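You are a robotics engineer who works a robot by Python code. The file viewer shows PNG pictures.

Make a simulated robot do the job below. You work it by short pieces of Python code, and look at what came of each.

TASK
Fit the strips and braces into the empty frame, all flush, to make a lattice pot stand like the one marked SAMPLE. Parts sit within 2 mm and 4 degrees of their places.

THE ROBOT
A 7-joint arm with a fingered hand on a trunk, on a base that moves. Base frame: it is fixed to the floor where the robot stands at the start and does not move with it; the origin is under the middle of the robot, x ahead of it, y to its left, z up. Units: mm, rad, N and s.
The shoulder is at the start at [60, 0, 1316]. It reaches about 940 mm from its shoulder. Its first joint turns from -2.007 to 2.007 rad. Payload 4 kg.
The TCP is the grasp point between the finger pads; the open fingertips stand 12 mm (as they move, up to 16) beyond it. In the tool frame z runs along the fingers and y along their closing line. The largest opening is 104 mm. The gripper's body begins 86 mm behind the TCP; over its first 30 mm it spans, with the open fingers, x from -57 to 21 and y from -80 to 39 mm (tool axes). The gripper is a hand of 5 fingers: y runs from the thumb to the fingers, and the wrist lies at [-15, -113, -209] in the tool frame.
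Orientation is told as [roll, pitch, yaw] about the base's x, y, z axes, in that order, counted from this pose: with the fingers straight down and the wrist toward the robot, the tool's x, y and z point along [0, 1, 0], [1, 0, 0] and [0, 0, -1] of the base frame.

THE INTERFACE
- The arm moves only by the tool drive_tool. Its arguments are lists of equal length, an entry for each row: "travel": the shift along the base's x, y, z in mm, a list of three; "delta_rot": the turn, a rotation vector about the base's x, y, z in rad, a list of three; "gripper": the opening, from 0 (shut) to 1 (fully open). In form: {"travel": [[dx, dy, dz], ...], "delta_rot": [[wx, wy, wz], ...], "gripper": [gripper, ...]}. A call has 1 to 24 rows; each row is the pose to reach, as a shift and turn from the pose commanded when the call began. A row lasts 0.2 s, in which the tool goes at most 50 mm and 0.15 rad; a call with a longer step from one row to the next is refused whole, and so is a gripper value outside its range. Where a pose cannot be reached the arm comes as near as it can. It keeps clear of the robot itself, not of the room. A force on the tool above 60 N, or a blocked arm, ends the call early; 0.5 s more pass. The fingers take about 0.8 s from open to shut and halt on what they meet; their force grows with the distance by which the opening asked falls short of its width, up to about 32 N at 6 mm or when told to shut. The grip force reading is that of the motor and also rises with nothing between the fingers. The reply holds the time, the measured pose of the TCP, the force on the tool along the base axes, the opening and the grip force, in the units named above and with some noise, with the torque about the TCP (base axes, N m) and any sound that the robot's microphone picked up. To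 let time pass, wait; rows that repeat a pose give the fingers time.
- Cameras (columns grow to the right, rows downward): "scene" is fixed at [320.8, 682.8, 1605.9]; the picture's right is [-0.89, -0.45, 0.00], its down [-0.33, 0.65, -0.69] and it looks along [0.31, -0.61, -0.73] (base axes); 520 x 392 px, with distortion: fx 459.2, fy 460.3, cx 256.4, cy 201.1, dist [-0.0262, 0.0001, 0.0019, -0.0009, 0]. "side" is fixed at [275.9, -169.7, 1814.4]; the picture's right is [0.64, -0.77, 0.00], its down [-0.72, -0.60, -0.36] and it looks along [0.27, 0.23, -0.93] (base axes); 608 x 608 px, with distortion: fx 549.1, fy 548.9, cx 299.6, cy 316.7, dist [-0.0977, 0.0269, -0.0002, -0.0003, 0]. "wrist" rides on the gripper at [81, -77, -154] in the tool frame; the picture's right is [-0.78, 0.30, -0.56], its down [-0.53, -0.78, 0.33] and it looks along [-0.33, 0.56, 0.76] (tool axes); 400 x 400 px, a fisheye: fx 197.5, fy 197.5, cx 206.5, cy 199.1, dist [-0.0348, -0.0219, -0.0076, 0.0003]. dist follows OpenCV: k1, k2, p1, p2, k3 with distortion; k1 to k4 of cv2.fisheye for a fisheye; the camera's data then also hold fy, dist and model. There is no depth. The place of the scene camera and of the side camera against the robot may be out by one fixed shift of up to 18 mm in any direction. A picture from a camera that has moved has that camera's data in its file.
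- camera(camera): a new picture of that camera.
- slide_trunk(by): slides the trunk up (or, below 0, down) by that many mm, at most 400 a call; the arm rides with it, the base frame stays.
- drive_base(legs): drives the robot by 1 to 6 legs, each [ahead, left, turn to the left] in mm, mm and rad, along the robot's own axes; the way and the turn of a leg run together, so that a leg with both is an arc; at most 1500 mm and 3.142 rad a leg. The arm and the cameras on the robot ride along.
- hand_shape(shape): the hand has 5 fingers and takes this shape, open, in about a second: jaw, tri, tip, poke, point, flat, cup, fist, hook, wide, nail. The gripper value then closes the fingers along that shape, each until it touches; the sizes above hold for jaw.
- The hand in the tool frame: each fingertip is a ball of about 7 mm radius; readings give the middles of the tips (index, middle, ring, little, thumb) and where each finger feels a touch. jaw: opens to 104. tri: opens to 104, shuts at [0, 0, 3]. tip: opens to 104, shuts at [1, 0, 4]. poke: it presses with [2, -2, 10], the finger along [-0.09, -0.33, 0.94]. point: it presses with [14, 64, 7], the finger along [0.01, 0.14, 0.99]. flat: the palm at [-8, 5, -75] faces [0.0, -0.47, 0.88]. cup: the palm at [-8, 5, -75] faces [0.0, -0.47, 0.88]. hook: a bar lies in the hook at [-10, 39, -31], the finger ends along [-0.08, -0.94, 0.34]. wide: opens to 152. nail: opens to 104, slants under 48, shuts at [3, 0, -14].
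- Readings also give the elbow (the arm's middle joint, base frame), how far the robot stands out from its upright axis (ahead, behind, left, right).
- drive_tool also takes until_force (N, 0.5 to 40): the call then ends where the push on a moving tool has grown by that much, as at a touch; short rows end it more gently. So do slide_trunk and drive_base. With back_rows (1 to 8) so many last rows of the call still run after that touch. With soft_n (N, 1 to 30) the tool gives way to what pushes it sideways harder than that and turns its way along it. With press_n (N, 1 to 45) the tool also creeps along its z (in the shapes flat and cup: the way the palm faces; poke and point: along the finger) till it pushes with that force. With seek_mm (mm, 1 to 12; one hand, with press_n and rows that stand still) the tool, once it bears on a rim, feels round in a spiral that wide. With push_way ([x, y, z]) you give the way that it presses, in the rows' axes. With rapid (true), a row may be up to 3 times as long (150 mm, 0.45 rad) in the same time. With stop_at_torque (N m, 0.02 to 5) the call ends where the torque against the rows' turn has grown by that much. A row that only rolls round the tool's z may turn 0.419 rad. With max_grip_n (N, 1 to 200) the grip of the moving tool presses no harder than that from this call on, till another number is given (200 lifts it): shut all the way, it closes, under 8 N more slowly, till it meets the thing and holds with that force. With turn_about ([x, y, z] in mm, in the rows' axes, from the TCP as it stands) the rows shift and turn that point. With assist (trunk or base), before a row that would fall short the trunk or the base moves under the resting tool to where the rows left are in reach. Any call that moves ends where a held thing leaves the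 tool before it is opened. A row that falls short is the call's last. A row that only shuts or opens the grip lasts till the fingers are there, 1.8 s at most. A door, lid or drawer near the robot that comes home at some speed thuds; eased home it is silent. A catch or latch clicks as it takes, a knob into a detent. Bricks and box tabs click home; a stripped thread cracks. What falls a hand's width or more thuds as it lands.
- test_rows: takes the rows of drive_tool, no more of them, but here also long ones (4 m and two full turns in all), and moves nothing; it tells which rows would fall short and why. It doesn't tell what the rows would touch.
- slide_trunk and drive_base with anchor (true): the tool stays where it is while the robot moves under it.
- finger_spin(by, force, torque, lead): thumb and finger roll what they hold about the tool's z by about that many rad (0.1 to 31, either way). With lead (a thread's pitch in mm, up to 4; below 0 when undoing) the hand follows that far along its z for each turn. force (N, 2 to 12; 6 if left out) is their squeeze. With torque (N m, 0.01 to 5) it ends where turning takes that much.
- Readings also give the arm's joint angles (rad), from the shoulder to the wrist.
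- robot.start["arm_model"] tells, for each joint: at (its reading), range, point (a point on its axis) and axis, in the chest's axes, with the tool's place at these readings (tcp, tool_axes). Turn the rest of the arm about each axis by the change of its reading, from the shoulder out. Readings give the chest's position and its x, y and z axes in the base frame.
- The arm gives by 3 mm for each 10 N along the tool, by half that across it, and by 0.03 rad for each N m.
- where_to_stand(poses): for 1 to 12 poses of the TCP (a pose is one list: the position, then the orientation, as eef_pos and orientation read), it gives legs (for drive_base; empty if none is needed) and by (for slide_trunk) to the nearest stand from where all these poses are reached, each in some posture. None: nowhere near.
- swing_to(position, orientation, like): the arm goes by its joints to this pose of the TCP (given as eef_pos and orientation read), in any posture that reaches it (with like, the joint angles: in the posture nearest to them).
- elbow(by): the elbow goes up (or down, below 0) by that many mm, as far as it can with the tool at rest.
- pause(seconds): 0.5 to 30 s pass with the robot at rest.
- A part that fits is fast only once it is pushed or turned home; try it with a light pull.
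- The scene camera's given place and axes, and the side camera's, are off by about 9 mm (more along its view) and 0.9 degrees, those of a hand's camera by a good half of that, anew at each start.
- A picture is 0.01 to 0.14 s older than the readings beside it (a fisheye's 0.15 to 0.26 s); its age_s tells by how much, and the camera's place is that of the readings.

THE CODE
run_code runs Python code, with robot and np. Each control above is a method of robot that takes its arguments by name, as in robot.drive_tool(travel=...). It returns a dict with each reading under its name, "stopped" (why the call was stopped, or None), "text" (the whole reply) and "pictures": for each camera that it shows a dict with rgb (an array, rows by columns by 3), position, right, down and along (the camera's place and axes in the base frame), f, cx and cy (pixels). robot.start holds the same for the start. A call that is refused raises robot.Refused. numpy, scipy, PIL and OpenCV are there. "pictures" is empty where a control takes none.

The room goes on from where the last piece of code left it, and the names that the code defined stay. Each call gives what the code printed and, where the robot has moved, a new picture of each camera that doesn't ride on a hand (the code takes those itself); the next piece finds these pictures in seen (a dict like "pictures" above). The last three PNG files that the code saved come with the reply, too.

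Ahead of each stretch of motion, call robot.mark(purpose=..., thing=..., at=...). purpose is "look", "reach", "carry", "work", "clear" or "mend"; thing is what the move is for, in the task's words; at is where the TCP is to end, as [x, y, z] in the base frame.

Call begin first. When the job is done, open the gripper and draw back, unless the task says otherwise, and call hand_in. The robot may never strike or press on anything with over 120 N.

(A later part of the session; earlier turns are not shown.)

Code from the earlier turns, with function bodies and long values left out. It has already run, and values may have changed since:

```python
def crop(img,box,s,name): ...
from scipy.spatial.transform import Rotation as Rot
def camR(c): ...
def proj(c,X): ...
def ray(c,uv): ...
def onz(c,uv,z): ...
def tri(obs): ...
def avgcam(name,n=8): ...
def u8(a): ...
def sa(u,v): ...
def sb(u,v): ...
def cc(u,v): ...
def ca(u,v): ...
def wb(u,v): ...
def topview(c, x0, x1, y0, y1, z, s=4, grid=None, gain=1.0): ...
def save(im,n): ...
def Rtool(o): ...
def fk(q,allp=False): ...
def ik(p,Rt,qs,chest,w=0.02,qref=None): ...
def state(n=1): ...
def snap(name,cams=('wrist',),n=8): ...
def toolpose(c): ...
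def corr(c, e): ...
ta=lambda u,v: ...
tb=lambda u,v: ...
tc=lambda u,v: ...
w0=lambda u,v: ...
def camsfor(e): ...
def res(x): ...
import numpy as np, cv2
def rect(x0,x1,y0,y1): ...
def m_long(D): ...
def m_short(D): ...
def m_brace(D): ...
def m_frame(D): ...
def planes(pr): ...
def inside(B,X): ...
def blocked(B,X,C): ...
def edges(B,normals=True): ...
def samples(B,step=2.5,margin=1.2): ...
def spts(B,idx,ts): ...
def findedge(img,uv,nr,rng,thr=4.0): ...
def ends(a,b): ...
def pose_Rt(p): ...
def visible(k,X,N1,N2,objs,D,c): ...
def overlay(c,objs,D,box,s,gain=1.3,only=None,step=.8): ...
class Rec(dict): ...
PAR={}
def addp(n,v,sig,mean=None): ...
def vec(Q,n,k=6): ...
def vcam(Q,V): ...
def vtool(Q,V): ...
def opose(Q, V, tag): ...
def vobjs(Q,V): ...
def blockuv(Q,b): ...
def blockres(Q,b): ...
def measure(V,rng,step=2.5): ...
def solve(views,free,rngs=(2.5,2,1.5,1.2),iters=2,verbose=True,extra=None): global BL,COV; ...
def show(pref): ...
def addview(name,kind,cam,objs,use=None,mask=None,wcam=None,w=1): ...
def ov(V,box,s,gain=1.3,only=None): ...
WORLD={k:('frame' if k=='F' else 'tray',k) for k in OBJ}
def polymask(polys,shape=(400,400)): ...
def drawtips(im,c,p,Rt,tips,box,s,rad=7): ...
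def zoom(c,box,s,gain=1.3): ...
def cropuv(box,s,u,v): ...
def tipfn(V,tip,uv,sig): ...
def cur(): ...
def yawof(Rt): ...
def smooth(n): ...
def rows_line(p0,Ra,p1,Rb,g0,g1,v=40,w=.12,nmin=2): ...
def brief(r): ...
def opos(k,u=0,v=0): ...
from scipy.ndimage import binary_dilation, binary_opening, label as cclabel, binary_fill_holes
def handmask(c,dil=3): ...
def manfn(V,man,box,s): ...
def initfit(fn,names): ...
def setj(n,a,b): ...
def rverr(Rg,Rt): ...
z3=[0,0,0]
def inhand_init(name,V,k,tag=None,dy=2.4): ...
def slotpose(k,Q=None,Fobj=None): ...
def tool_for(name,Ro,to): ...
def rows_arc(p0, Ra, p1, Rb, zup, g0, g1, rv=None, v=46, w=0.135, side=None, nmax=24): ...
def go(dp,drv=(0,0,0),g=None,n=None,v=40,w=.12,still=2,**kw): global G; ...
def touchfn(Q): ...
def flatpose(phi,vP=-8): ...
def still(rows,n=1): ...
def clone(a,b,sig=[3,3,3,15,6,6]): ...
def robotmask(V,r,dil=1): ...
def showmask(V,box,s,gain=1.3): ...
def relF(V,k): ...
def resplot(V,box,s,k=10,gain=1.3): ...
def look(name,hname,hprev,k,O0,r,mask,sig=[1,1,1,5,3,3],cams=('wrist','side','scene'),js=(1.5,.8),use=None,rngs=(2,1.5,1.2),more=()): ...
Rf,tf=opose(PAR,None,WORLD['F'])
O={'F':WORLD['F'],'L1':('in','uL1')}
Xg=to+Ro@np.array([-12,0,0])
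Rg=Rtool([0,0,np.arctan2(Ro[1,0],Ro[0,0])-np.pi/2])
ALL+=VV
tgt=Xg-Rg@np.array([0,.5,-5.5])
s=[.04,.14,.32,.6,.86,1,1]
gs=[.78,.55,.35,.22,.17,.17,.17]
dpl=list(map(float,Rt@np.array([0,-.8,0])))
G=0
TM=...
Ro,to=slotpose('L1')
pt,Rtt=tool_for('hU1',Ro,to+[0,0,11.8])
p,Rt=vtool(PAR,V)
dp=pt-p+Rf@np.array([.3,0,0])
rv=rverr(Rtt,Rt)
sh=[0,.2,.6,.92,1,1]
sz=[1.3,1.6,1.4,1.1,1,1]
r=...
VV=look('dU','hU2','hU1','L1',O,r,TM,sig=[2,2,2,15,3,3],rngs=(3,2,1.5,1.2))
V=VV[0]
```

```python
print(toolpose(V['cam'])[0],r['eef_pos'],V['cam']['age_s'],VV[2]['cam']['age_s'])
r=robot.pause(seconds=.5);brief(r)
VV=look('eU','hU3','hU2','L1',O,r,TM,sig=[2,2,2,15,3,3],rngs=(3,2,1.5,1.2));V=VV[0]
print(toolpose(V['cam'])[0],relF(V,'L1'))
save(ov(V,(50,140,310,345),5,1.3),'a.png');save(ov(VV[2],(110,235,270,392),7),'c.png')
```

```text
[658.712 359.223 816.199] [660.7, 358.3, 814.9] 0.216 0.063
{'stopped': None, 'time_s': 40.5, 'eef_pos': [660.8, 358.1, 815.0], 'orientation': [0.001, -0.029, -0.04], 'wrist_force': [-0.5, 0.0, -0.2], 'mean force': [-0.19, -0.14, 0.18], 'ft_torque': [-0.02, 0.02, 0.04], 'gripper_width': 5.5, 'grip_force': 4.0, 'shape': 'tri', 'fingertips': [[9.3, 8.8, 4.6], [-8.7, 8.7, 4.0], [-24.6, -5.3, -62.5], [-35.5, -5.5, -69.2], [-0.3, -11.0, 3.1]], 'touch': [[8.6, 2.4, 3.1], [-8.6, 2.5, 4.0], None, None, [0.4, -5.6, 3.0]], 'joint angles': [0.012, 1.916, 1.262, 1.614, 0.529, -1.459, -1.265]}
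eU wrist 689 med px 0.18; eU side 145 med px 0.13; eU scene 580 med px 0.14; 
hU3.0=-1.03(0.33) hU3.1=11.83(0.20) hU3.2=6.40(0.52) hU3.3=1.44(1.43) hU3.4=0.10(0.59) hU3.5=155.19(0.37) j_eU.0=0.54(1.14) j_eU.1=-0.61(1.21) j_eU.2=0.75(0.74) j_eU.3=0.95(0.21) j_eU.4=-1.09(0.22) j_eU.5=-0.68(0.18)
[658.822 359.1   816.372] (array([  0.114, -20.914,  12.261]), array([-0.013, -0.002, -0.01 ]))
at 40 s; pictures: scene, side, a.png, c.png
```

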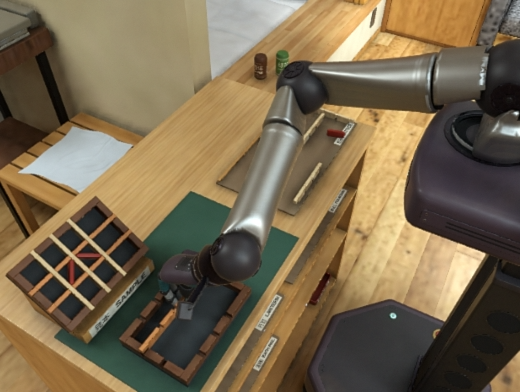

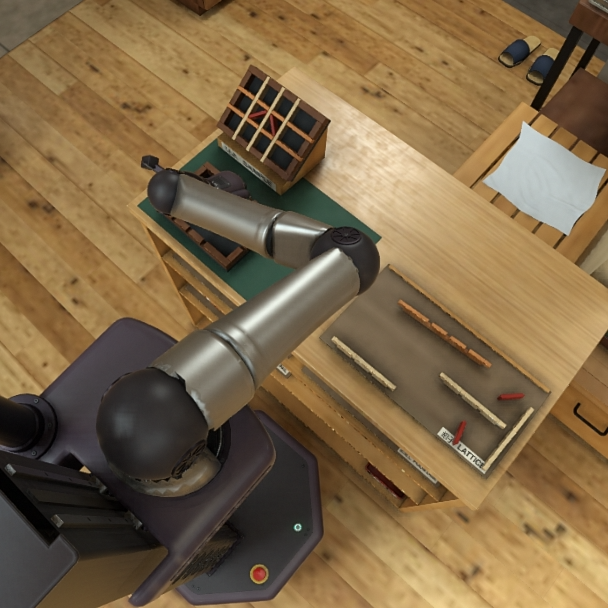

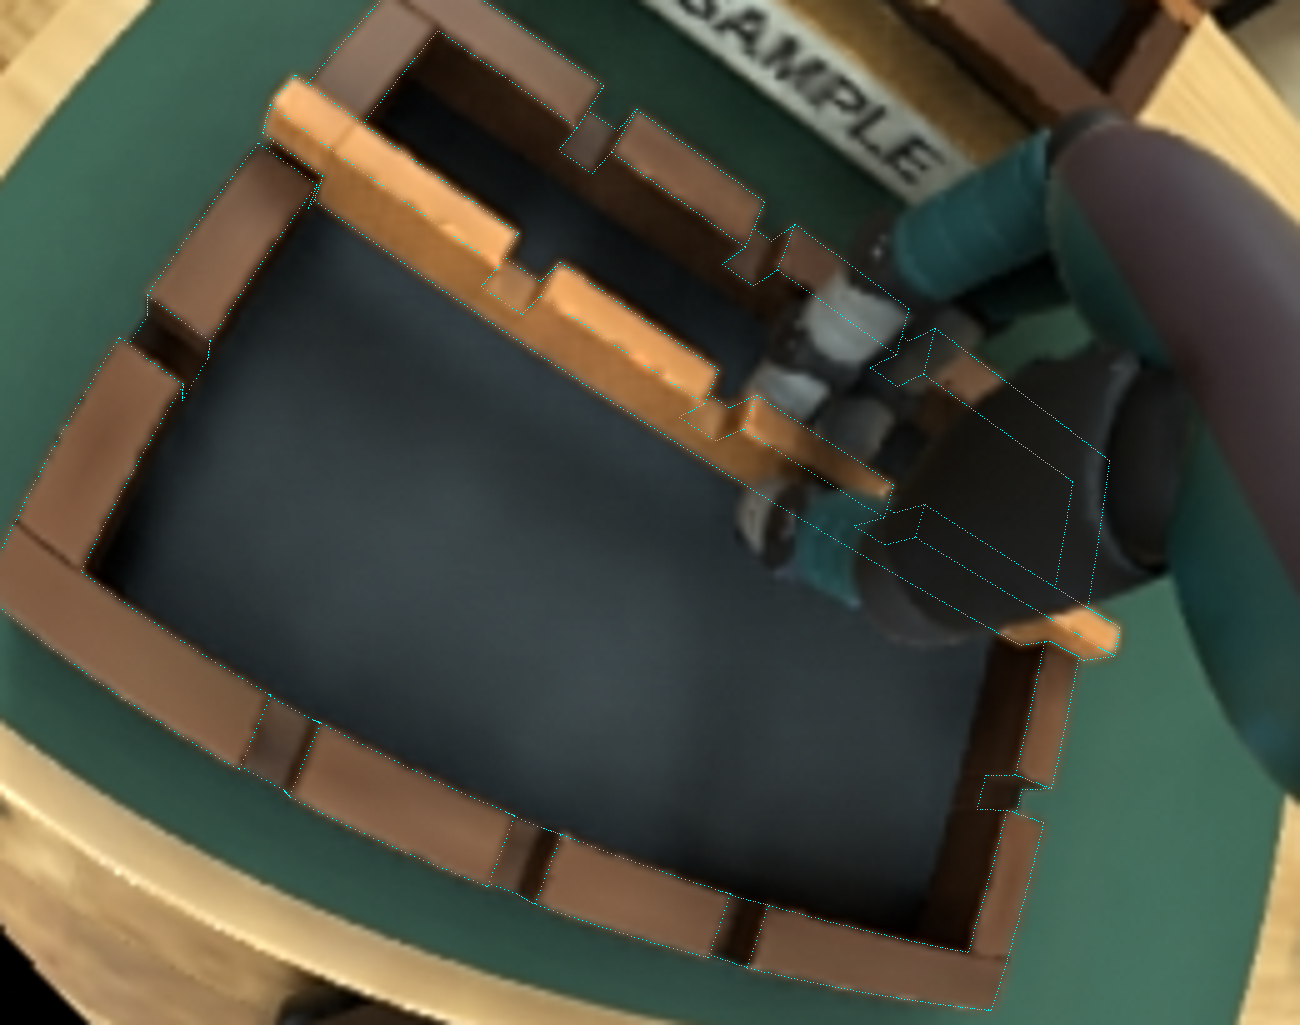

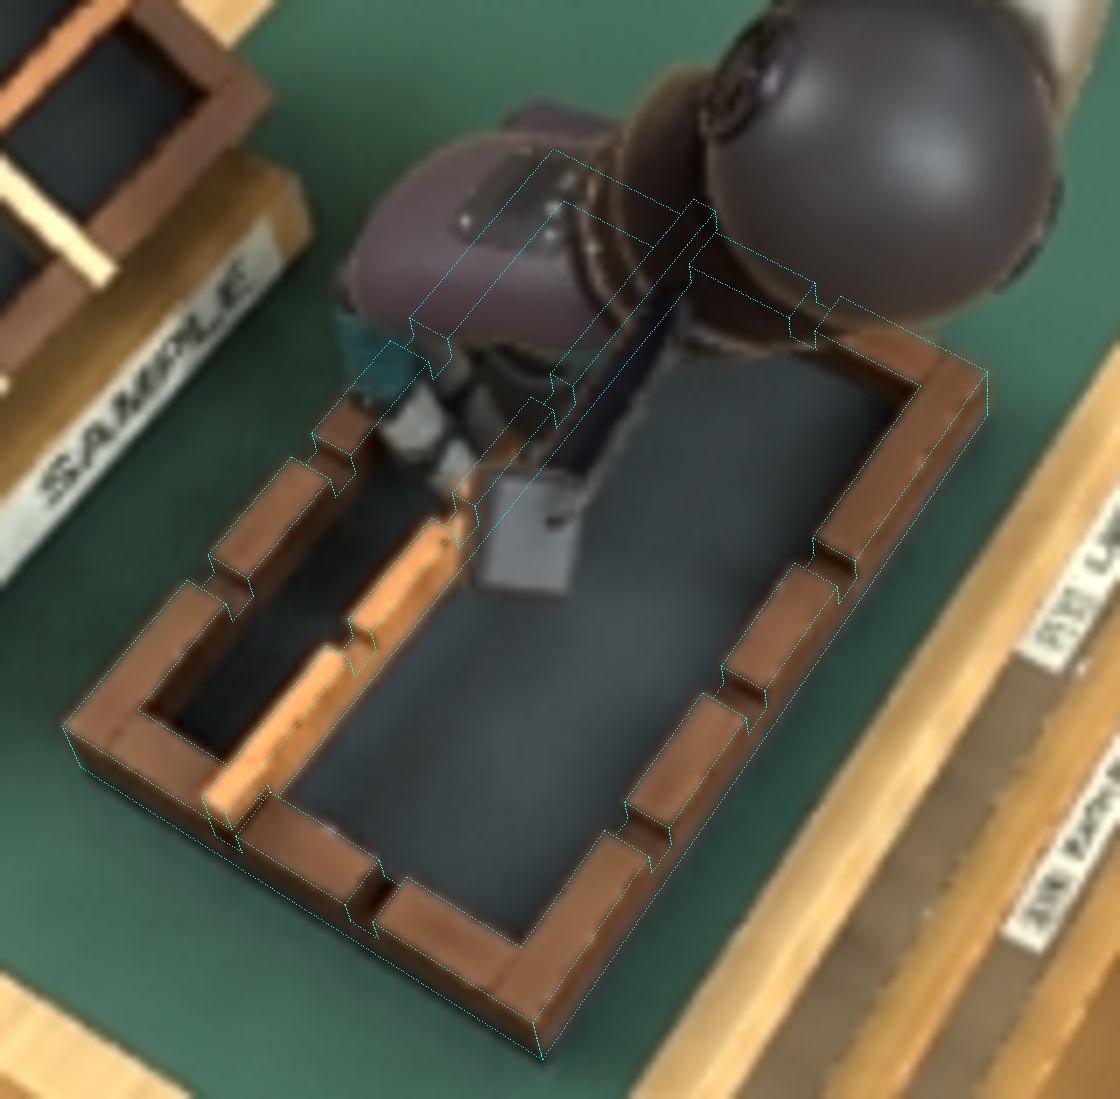

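```python
def corr_to(V,k,slot,dz,hname,gain=1):
    Ro,to=slotpose(slot,Fobj=V['objs']['F']);pt,Rtt=tool_for(hname,Ro,to+[0,0,dz]);p,Rt=vtool(PAR,V);return pt-p,rverr(Rtt,Rt)
def errF(V,k,slot):
    Ro,to=slotpose(slot,Fobj=V['objs']['F']);R,t=opose(PAR,V,V['objs'][k]);e=Ro.T@(t-to);a=Rot.from_matrix(Ro.T@R).as_euler('xyz')
    print(f'{k}: along {e[0]:.2f} across {e[1]:.2f} up {e[2]:.2f} | roll {a[0]:.3f} pitch {a[1]:.3f} yaw {a[2]:.3f}');return e,a
dp,rv=corr_to(V,'L1','L1',10.8,'hU3');print(dp,rv)
r=go(dp,rv,n=2,still=3);print(r['eef_pos'],r['mean force'],r['touch'])
VV=look('fU','hU4','hU3','L1',O,r,TM,sig=[1,1,1,5,3,3]);V=VV[0];errF(V,'L1','L1')
```

```text
[ 1.111 -0.168 -1.453] [-0.002  0.013  0.01 ]
[661.0, 359.4, 815.7] [-0.23, 0.0, -0.2] [[8.8, 2.8, 2.8], [-8.1, 3.1, 3.5], None, None, [0.8, -4.8, 2.7]]
fU wrist 698 med px 0.18; fU side 161 med px 0.14; fU scene 579 med px 0.15; 
hU4.0=-1.00(0.31) hU4.1=11.85(0.19) hU4.2=6.37(0.48) hU4.3=1.58(1.37) hU4.4=0.09(0.62) hU4.5=155.19(0.39) j_fU.0=-0.20(1.14) j_fU.1=0.44(1.23) j_fU.2=1.16(0.74) j_fU.3=-0.31(0.22) j_fU.4=-1.35(0.23) j_fU.5=-0.42(0.18)
L1: along 0.32 across 0.05 up 11.98 | roll 0.001 pitch -0.005 yaw 0.001
at 42 s; pictures: scene, side
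```

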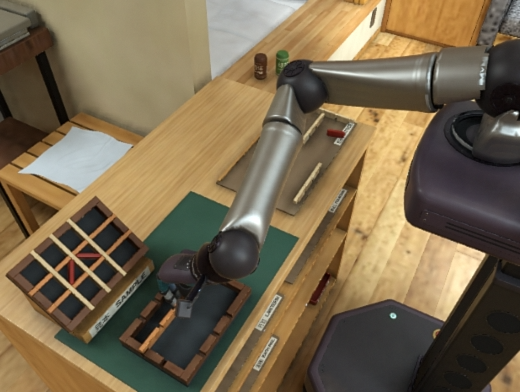

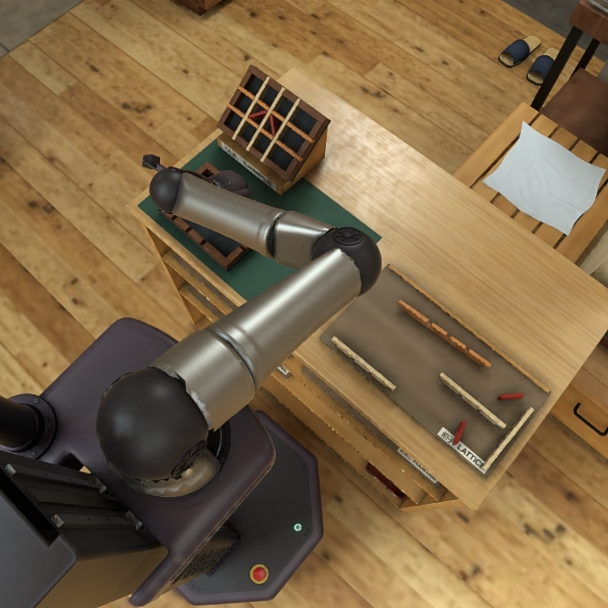

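```python
def lower(d,dxy=(0,0),uf=3.,step=2.5,still=2):
    n=int(np.ceil(d/step));T=[[float(dxy[0]*min(1,(i+1)/2)),float(dxy[1]*min(1,(i+1)/2)),-d*(i+1)/n] for i in range(n)];T+=[T[-1]]*still
    return robot.drive_tool(travel=T,delta_rot=[z3]*len(T),gripper=[G]*len(T),until_force=uf)
r=lower(12.5,(Rf@np.array([-.2,0,0]))[:2]);brief(r)
VV=look('gU2','hU5','hU4','L1',O,r,TM,sig=[2,2,3,8,5,3],rngs=(3,2,1.5,1.2));V=VV[0];errF(V,'L1','L1')
save(ov(V,(50,140,310,345),5,1.3),'a.png');save(zoom(VV[2]['cam'],(110,235,270,392),7),'c.png')
```

```text
{'stopped': "stopped in row 7: the force on the tool changed by as much as was asked; the commanded pose now lies on the row's line, as far along as the tool got", 'time_s': 43.5, 'eef_pos': [661.2, 358.7, 804.0], 'orientation': [0.004, -0.014, -0.027], 'wrist_force': [-0.1, -1.0, -0.3], 'mean force': [-0.68, -0.28, 2.86], 'ft_torque': [-0.01, 0.01, -0.03], 'gripper_width': 7.1, 'grip_force': 3.5, 'shape': 'tri', 'fingertips': [[9.3, 8.8, 4.6], [-8.2, 8.1, 2.3], [-24.6, -5.3, -63.0], [-35.5, -5.5, -69.2], [-0.5, -10.9, 1.5]], 'touch': [[9.1, 3.5, 2.7], [-8.3, 3.5, 3.5], None, None, [1.0, -6.2, 3.6]], 'joint angles': [0.012, 1.925, 1.248, 1.592, 0.532, -1.422, -1.272], "joints allow a turn about the tool's z of": [0.524, -3.665], 'stopped in row 7': "the force on the tool changed by as much as was asked; the commanded pose now lies on the row's line, as far along as the tool got"}
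gU2 wrist 682 med px 0.19; gU2 side 149 med px 0.11; gU2 scene 578 med px 0.13; 
hU5.0=-1.36(0.36) hU5.1=12.10(0.21) hU5.2=7.07(0.56) hU5.3=0.99(1.39) hU5.4=0.38(0.61) hU5.5=154.78(0.42) j_gU2.0=0.30(1.12) j_gU2.1=-0.61(1.20) j_gU2.2=0.74(0.72) j_gU2.3=0.72(0.20) j_gU2.4=-0.67(0.21) j_gU2.5=-0.54(0.17)
L1: along 0.61 across 0.50 up 1.36 | roll -0.004 pitch -0.002 yaw -0.001
at 43 s; pictures: scene, side, a.png, c.png
```

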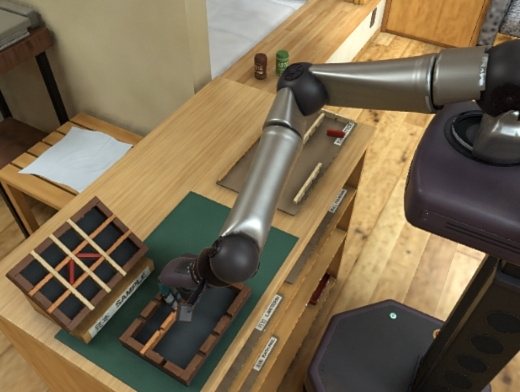

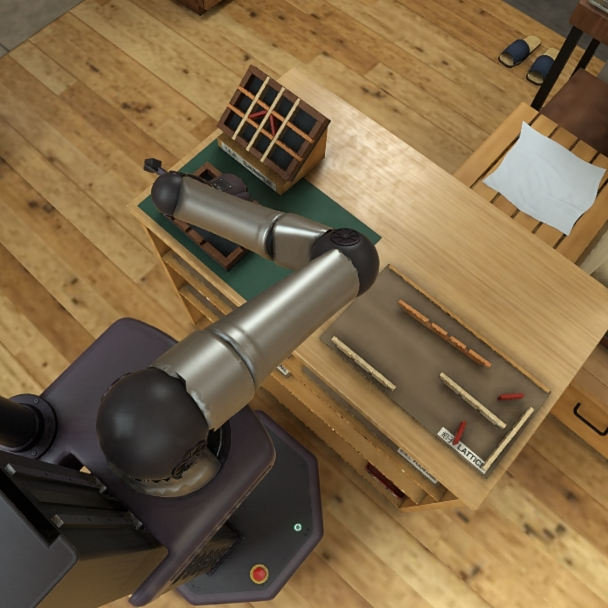

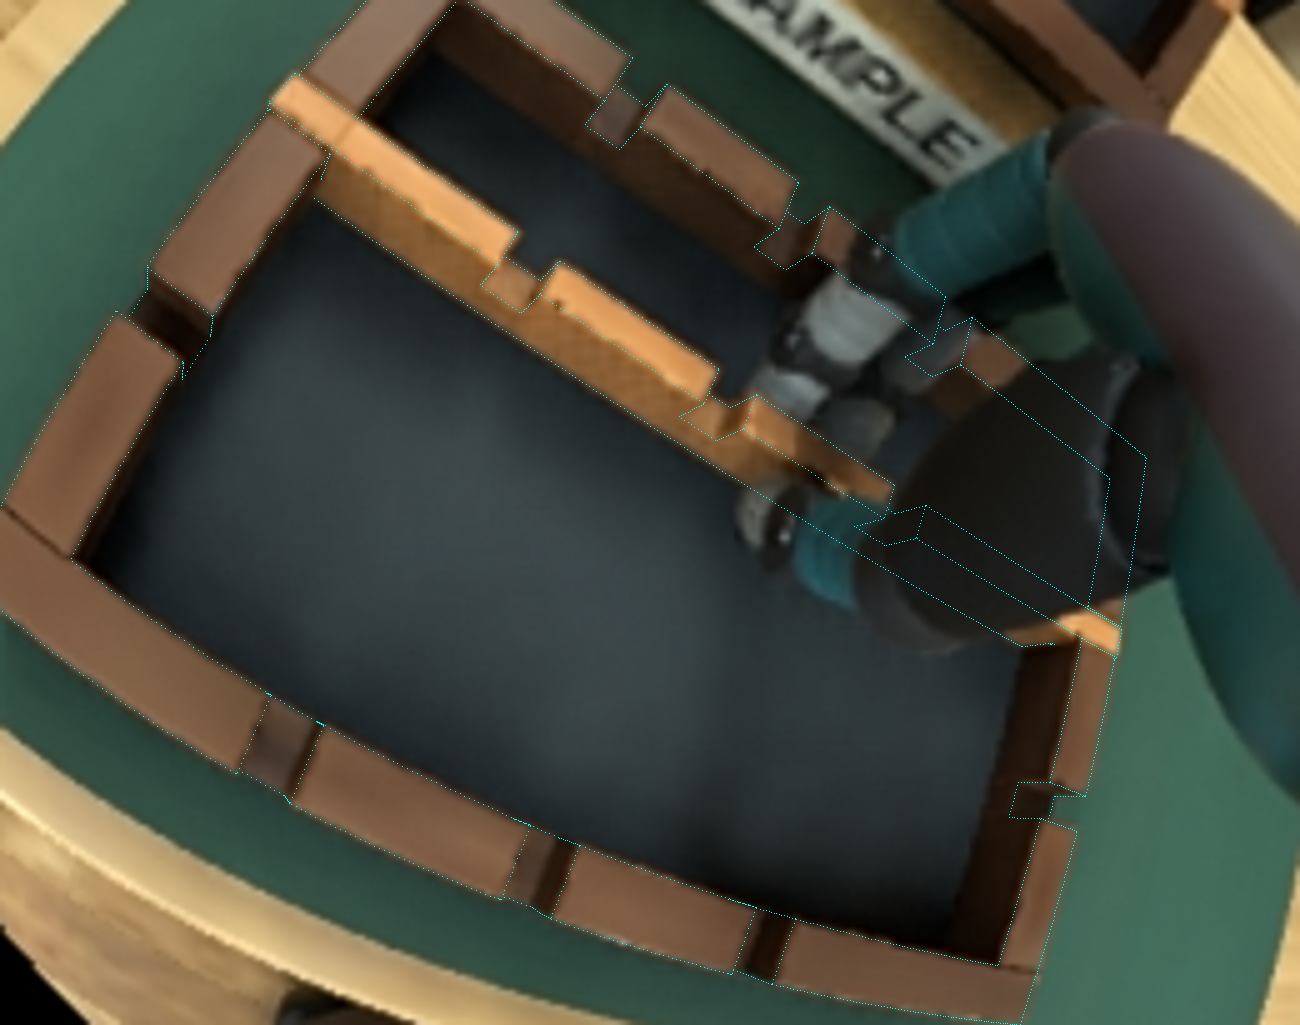

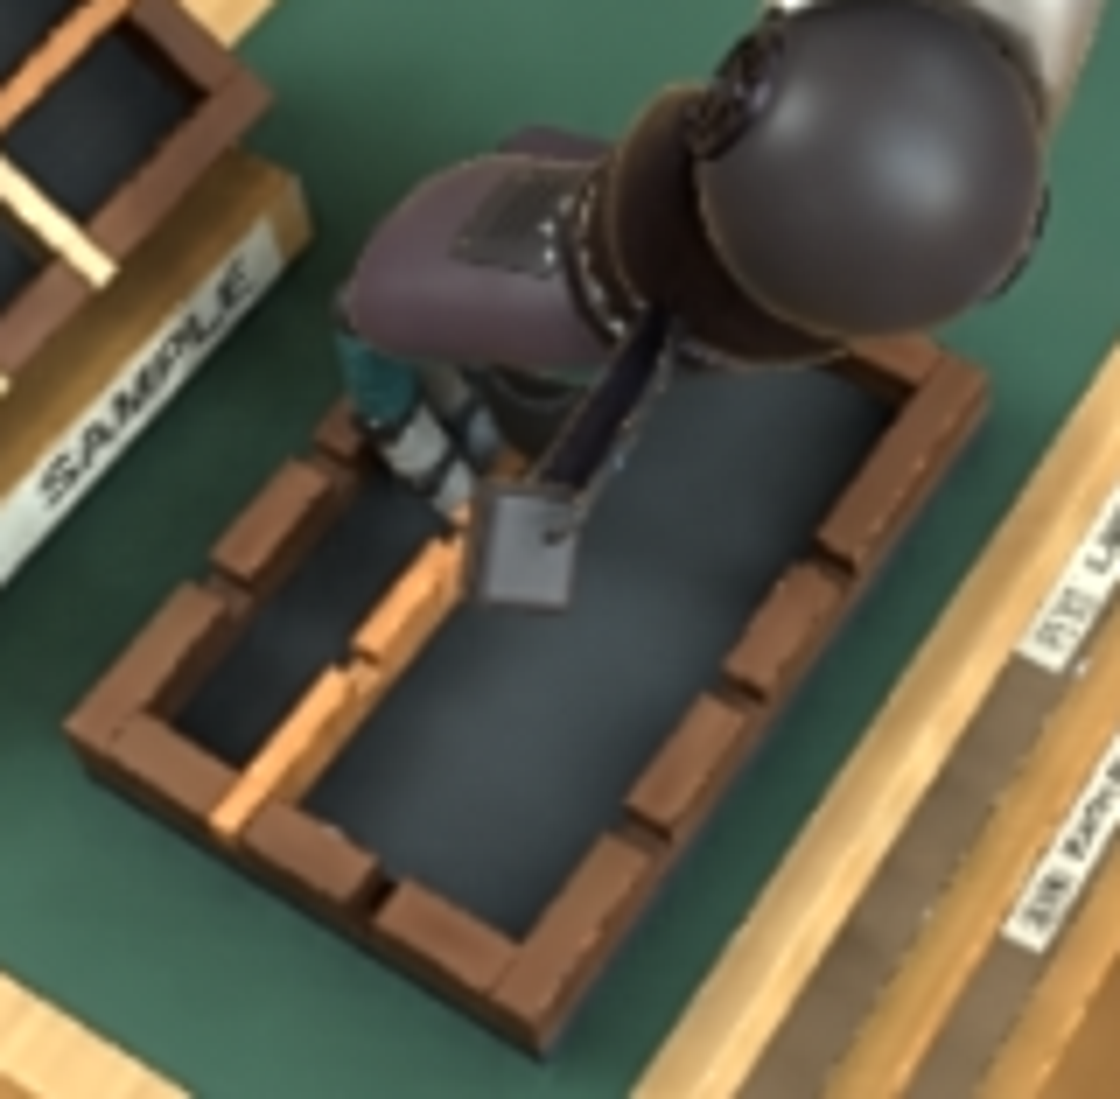

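```python
robot.mark(purpose='clear',thing='long strip',at=[661,359,826])
G=.19
r=robot.drive_tool(travel=[[0,0,a] for a in (0,0,5,14,21,22,22,22,22)],delta_rot=[z3]*9,gripper=[.14]+[G]*8);brief(r)
TM2=binary_dilation(polymask([[(196,222),(200,203),(213,188),(228,172),(265,158),(280,158),(400,200),(400,400),(310,400),(305,298),(290,284),(283,268),(287,257),(283,255),(266,264),(238,276),(221,274),(216,268),(202,260),(195,250),(197,241),(206,239),(226,243),(229,232),(222,228),(212,222),(203,222)]]),iterations=2)
for i,x in enumerate([0,-22,.5,0,0,0]): addp(f'iL1.{i}',x,[.6,.5,3,2,2,.4][i])
OF={'F':WORLD['F'],'L1':('in','iL1')}
VV=look('pL1',None,None,None,OF,r,TM2,more=('iL1',));V=VV[0];errF(V,'L1','L1')
save(zoom(V['cam'],(70,150,170,230),12,1.3),'a.png');save(zoom(VV[2]['cam'],(120,320,180,370),18),'c.png');save(ov(V,(50,140,310,345),5,1.3),'b.png')
```

```text
{'stopped': None, 'time_s': 46.2, 'eef_pos': [660.7, 358.3, 825.6], 'orientation': [0.004, -0.014, -0.027], 'wrist_force': [0.1, -0.1, -1.0], 'mean force': [-0.02, -0.07, 0.01], 'ft_torque': [0.0, -0.01, 0.01], 'gripper_width': 17.8, 'grip_force': 0.2, 'shape': 'tri', 'fingertips': [[9.0, 16.9, 3.6], [-9.3, 17.5, 4.0], [-25.4, -7.3, -56.5], [-37.0, -8.4, -61.5], [0.2, -18.2, 2.7]], 'joint angles': [0.021, 1.887, 1.269, 1.632, 0.567, -1.452, -1.281], "joints allow a turn about the tool's z of": [0.698, -1.222]}
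pL1 wrist 720 med px 0.19; pL1 side 177 med px 0.13; pL1 scene 621 med px 0.13; 
iL1.0=0.54(0.24) iL1.1=-21.77(0.32) iL1.2=0.96(0.61) iL1.3=-0.07(1.15) iL1.4=0.10(0.61) iL1.5=0.04(0.31) j_pL1.0=0.48(1.17) j_pL1.1=-0.80(1.25) j_pL1.2=0.44(0.76) j_pL1.3=0.42(0.23) j_pL1.4=0.42(0.24) j_pL1.5=0.69(0.19)
L1: along 0.54 across 0.23 up 0.96 | roll -0.001 pitch 0.001 yaw 0.000
at 46 s; pictures: scene, side, a.png, c.png, b.png
```

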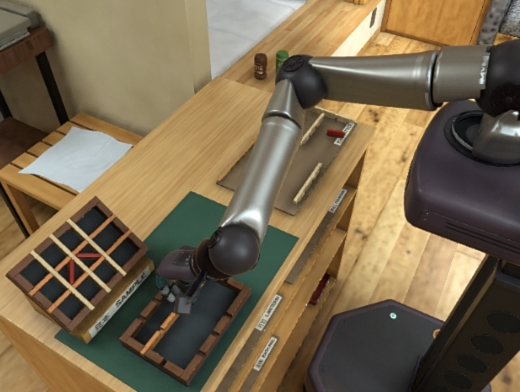

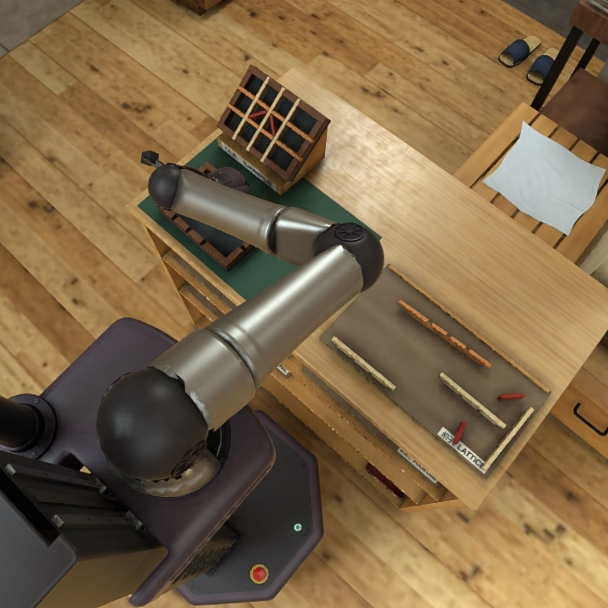

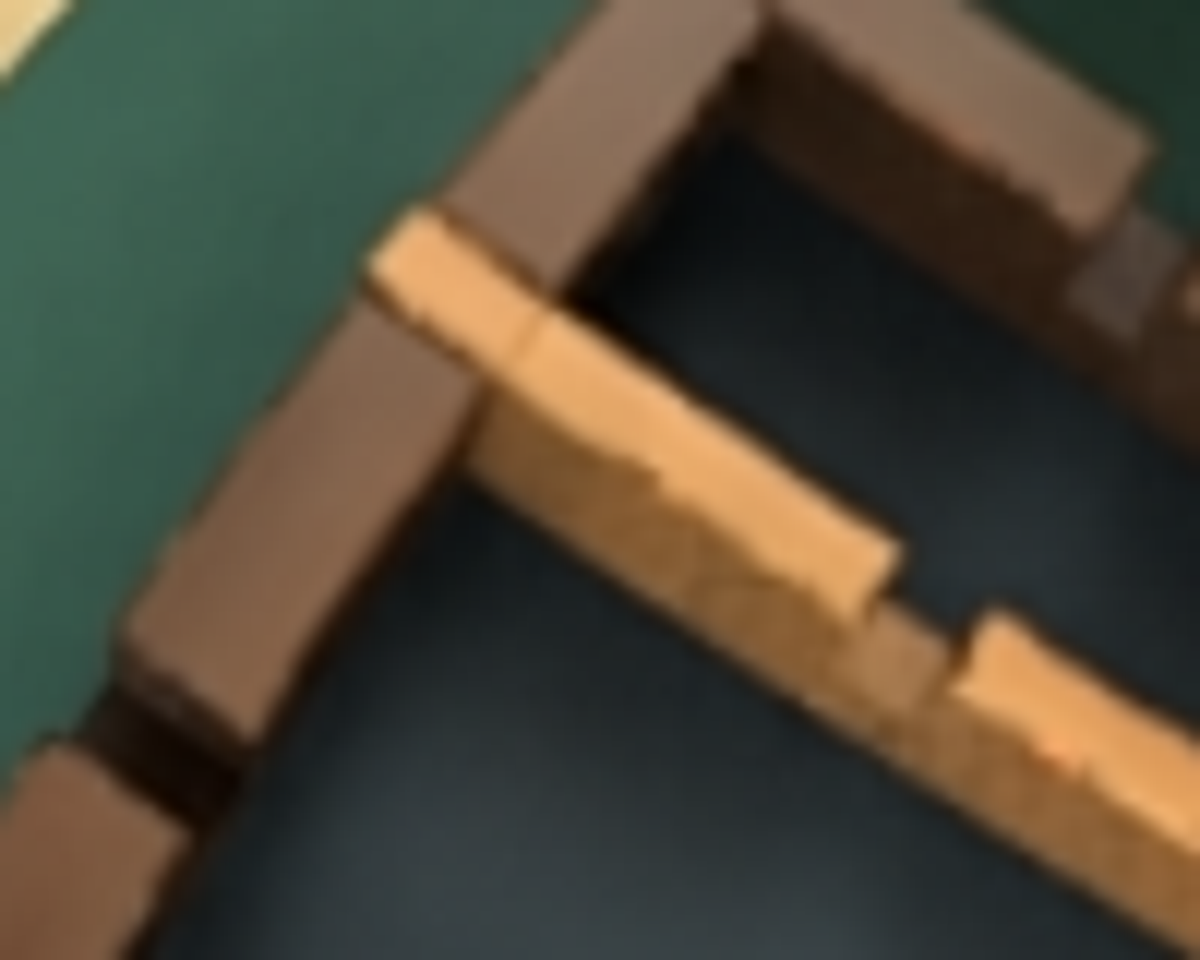

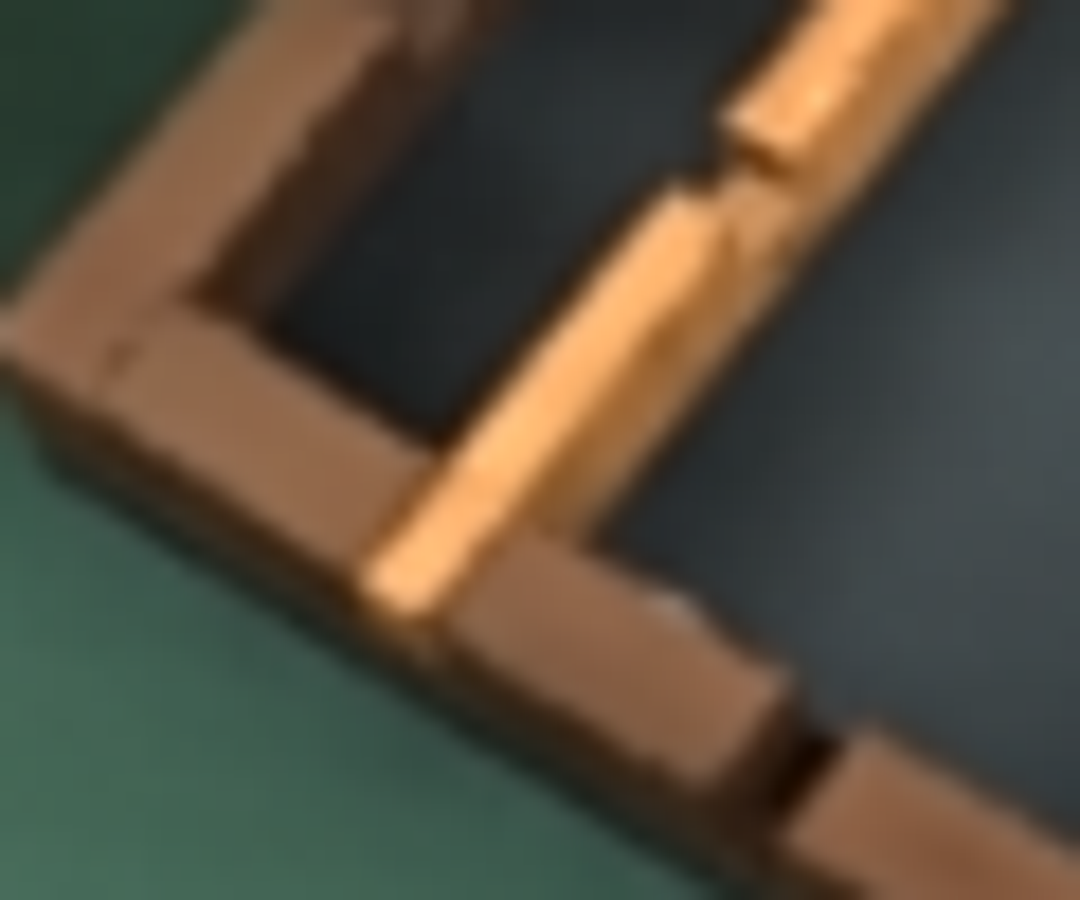

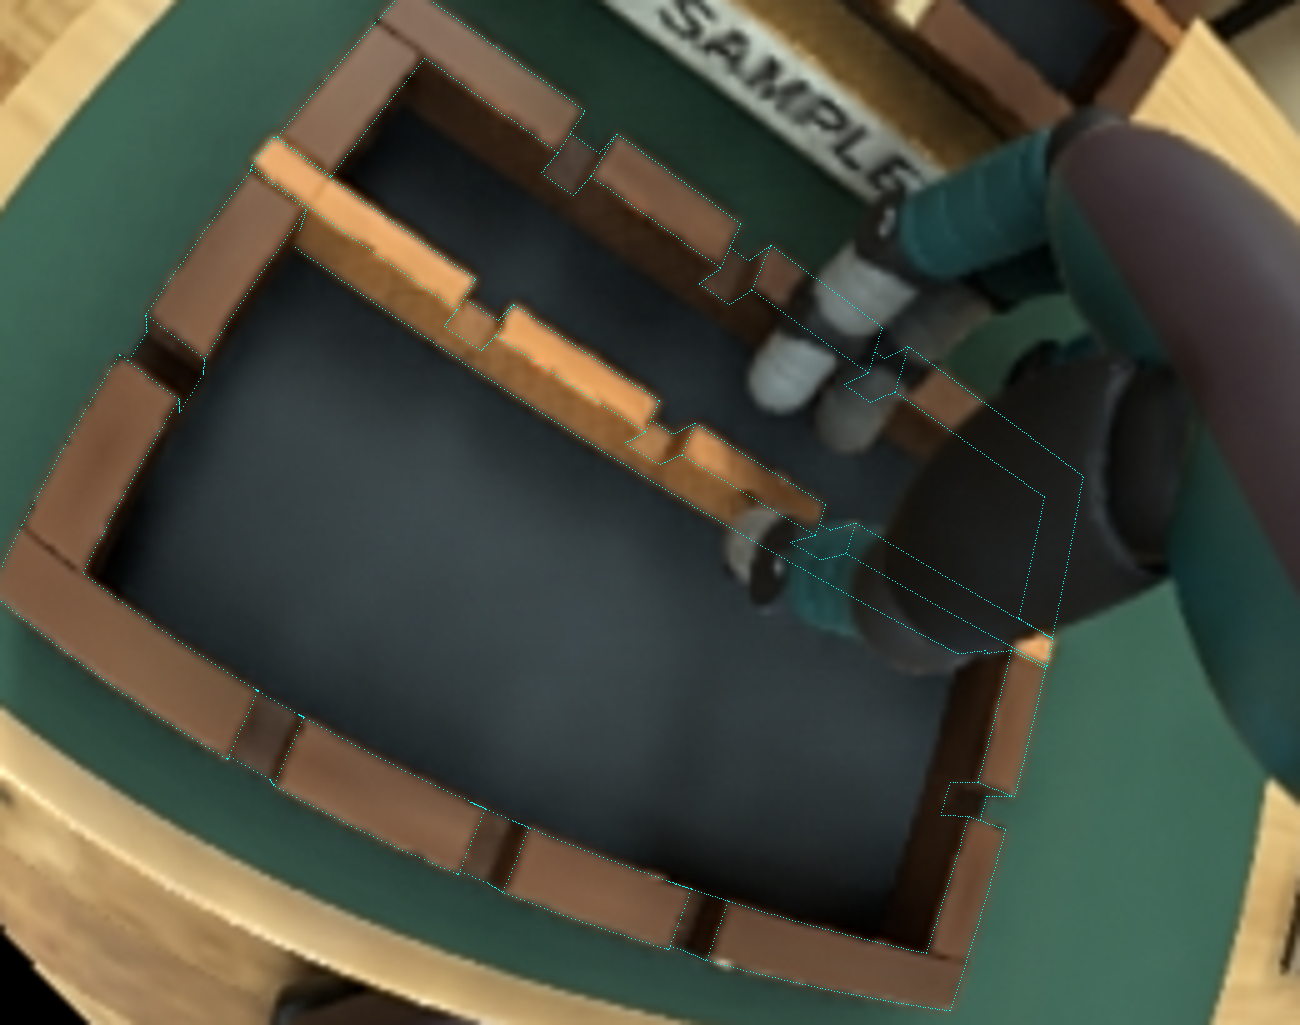

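```python
ALL+=VV
robot.mark(purpose='work',thing='long strip',at=[654,359,819])
p,Rt=vtool(PAR,V);Ro,to=opose(PAR,V,OF['L1']);e=Rt.T@(to-p);print(e)
d=Rt@np.array([0,e[1]-6.3,0]);G=0.02
T=[[d[0]*.4,d[1]*.4,0],[d[0],d[1],0]]+[[d[0],d[1],-z] for z in (1,3,5,7,9,11,13,15)]
r=robot.drive_tool(travel=[list(map(float,t)) for t in T],delta_rot=[z3]*len(T),gripper=[.08]+[G]*(len(T)-1),until_force=12);brief(r)
r=robot.pause(seconds=.5);brief(r)
clone('iL1','i2L1',[.6,.5,3,2,2,.4]);OF={'F':WORLD['F'],'L1':('in','i2L1')}
VV=look('qL1',None,None,None,OF,r,TM,more=('i2L1',));V=VV[0];errF(V,'L1','L1')
save(zoom(V['cam'],(70,150,170,230),12,1.3),'a.png');save(zoom(VV[2]['cam'],(120,320,180,370),18),'c.png');save(ov(V,(50,140,310,345),5,1.3),'b.png')
```

```text
[12.472 -1.698 15.47 ]
{'stopped': "stopped in row 9: the force on the tool changed by as much as was asked; the commanded pose now lies on the row's line, as far along as the tool got", 'time_s': 48.6, 'eef_pos': [653.5, 359.8, 822.1], 'orientation': [0.008, -0.021, -0.029], 'wrist_force': [-0.2, 0.0, 1.9], 'ft_torque': [-0.01, -0.01, 0.0], 'gripper_width': 4.9, 'grip_force': 4.3, 'shape': 'tri', 'fingertips': [[7.7, 6.3, 2.8], [-8.1, 6.6, 3.0], [-24.6, -5.5, -62.6], [-36.7, -6.6, -68.2], [-0.9, -5.0, 1.0]], 'touch': [[5.7, 6.2, 8.3], None, None, None, None], 'joint angles': [0.016, 1.901, 1.262, 1.642, 0.545, -1.464, -1.262], "joints allow a turn about the tool's z of": [0.524, -1.396], 'stopped in row 9': "the force on the tool changed by as much as was asked; the commanded pose now lies on the row's line, as far along as the tool got"}
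{'stopped': None, 'time_s': 49.1, 'eef_pos': [652.4, 359.8, 822.9], 'orientation': [0.004, -0.014, -0.029], 'wrist_force': [0.1, 0.0, 2.4], 'mean force': [0.47, 0.64, 2.19], 'ft_torque': [0.02, -0.04, 0.02], 'gripper_width': 5.0, 'grip_force': 4.1, 'shape': 'tri', 'fingertips': [[7.7, 6.3, 2.8], [-8.1, 6.6, 3.0], [-24.6, -5.5, -62.6], [-36.7, -6.6, -68.2], [-0.9, -5.0, 1.0]], 'touch': [[7.0, 7.7, 9.9], None, None, None, None], 'joint angles': [0.016, 1.901, 1.265, 1.641, 0.553, -1.464, -1.267]}
qL1 wrist 683 med px 0.21; qL1 side 151 med px 0.11; qL1 scene 593 med px 0.13; 
i2L1.0=0.57(0.24) i2L1.1=-21.61(0.35) i2L1.2=0.76(0.71) i2L1.3=-0.31(1.19) i2L1.4=-0.48(0.82) i2L1.5=0.14(0.35) j_qL1.0=0.94(1.17) j_qL1.1=-1.61(1.23) j_qL1.2=0.99(0.76) j_qL1.3=0.62(0.22) j_qL1.4=-0.32(0.24) j_qL1.5=0.85(0.20)
L1: along 0.57 across 0.39 up 0.76 | roll -0.003 pitch -0.005 yaw 0.001
at 49 s; pictures: scene, side, a.png, c.png, b.png
```

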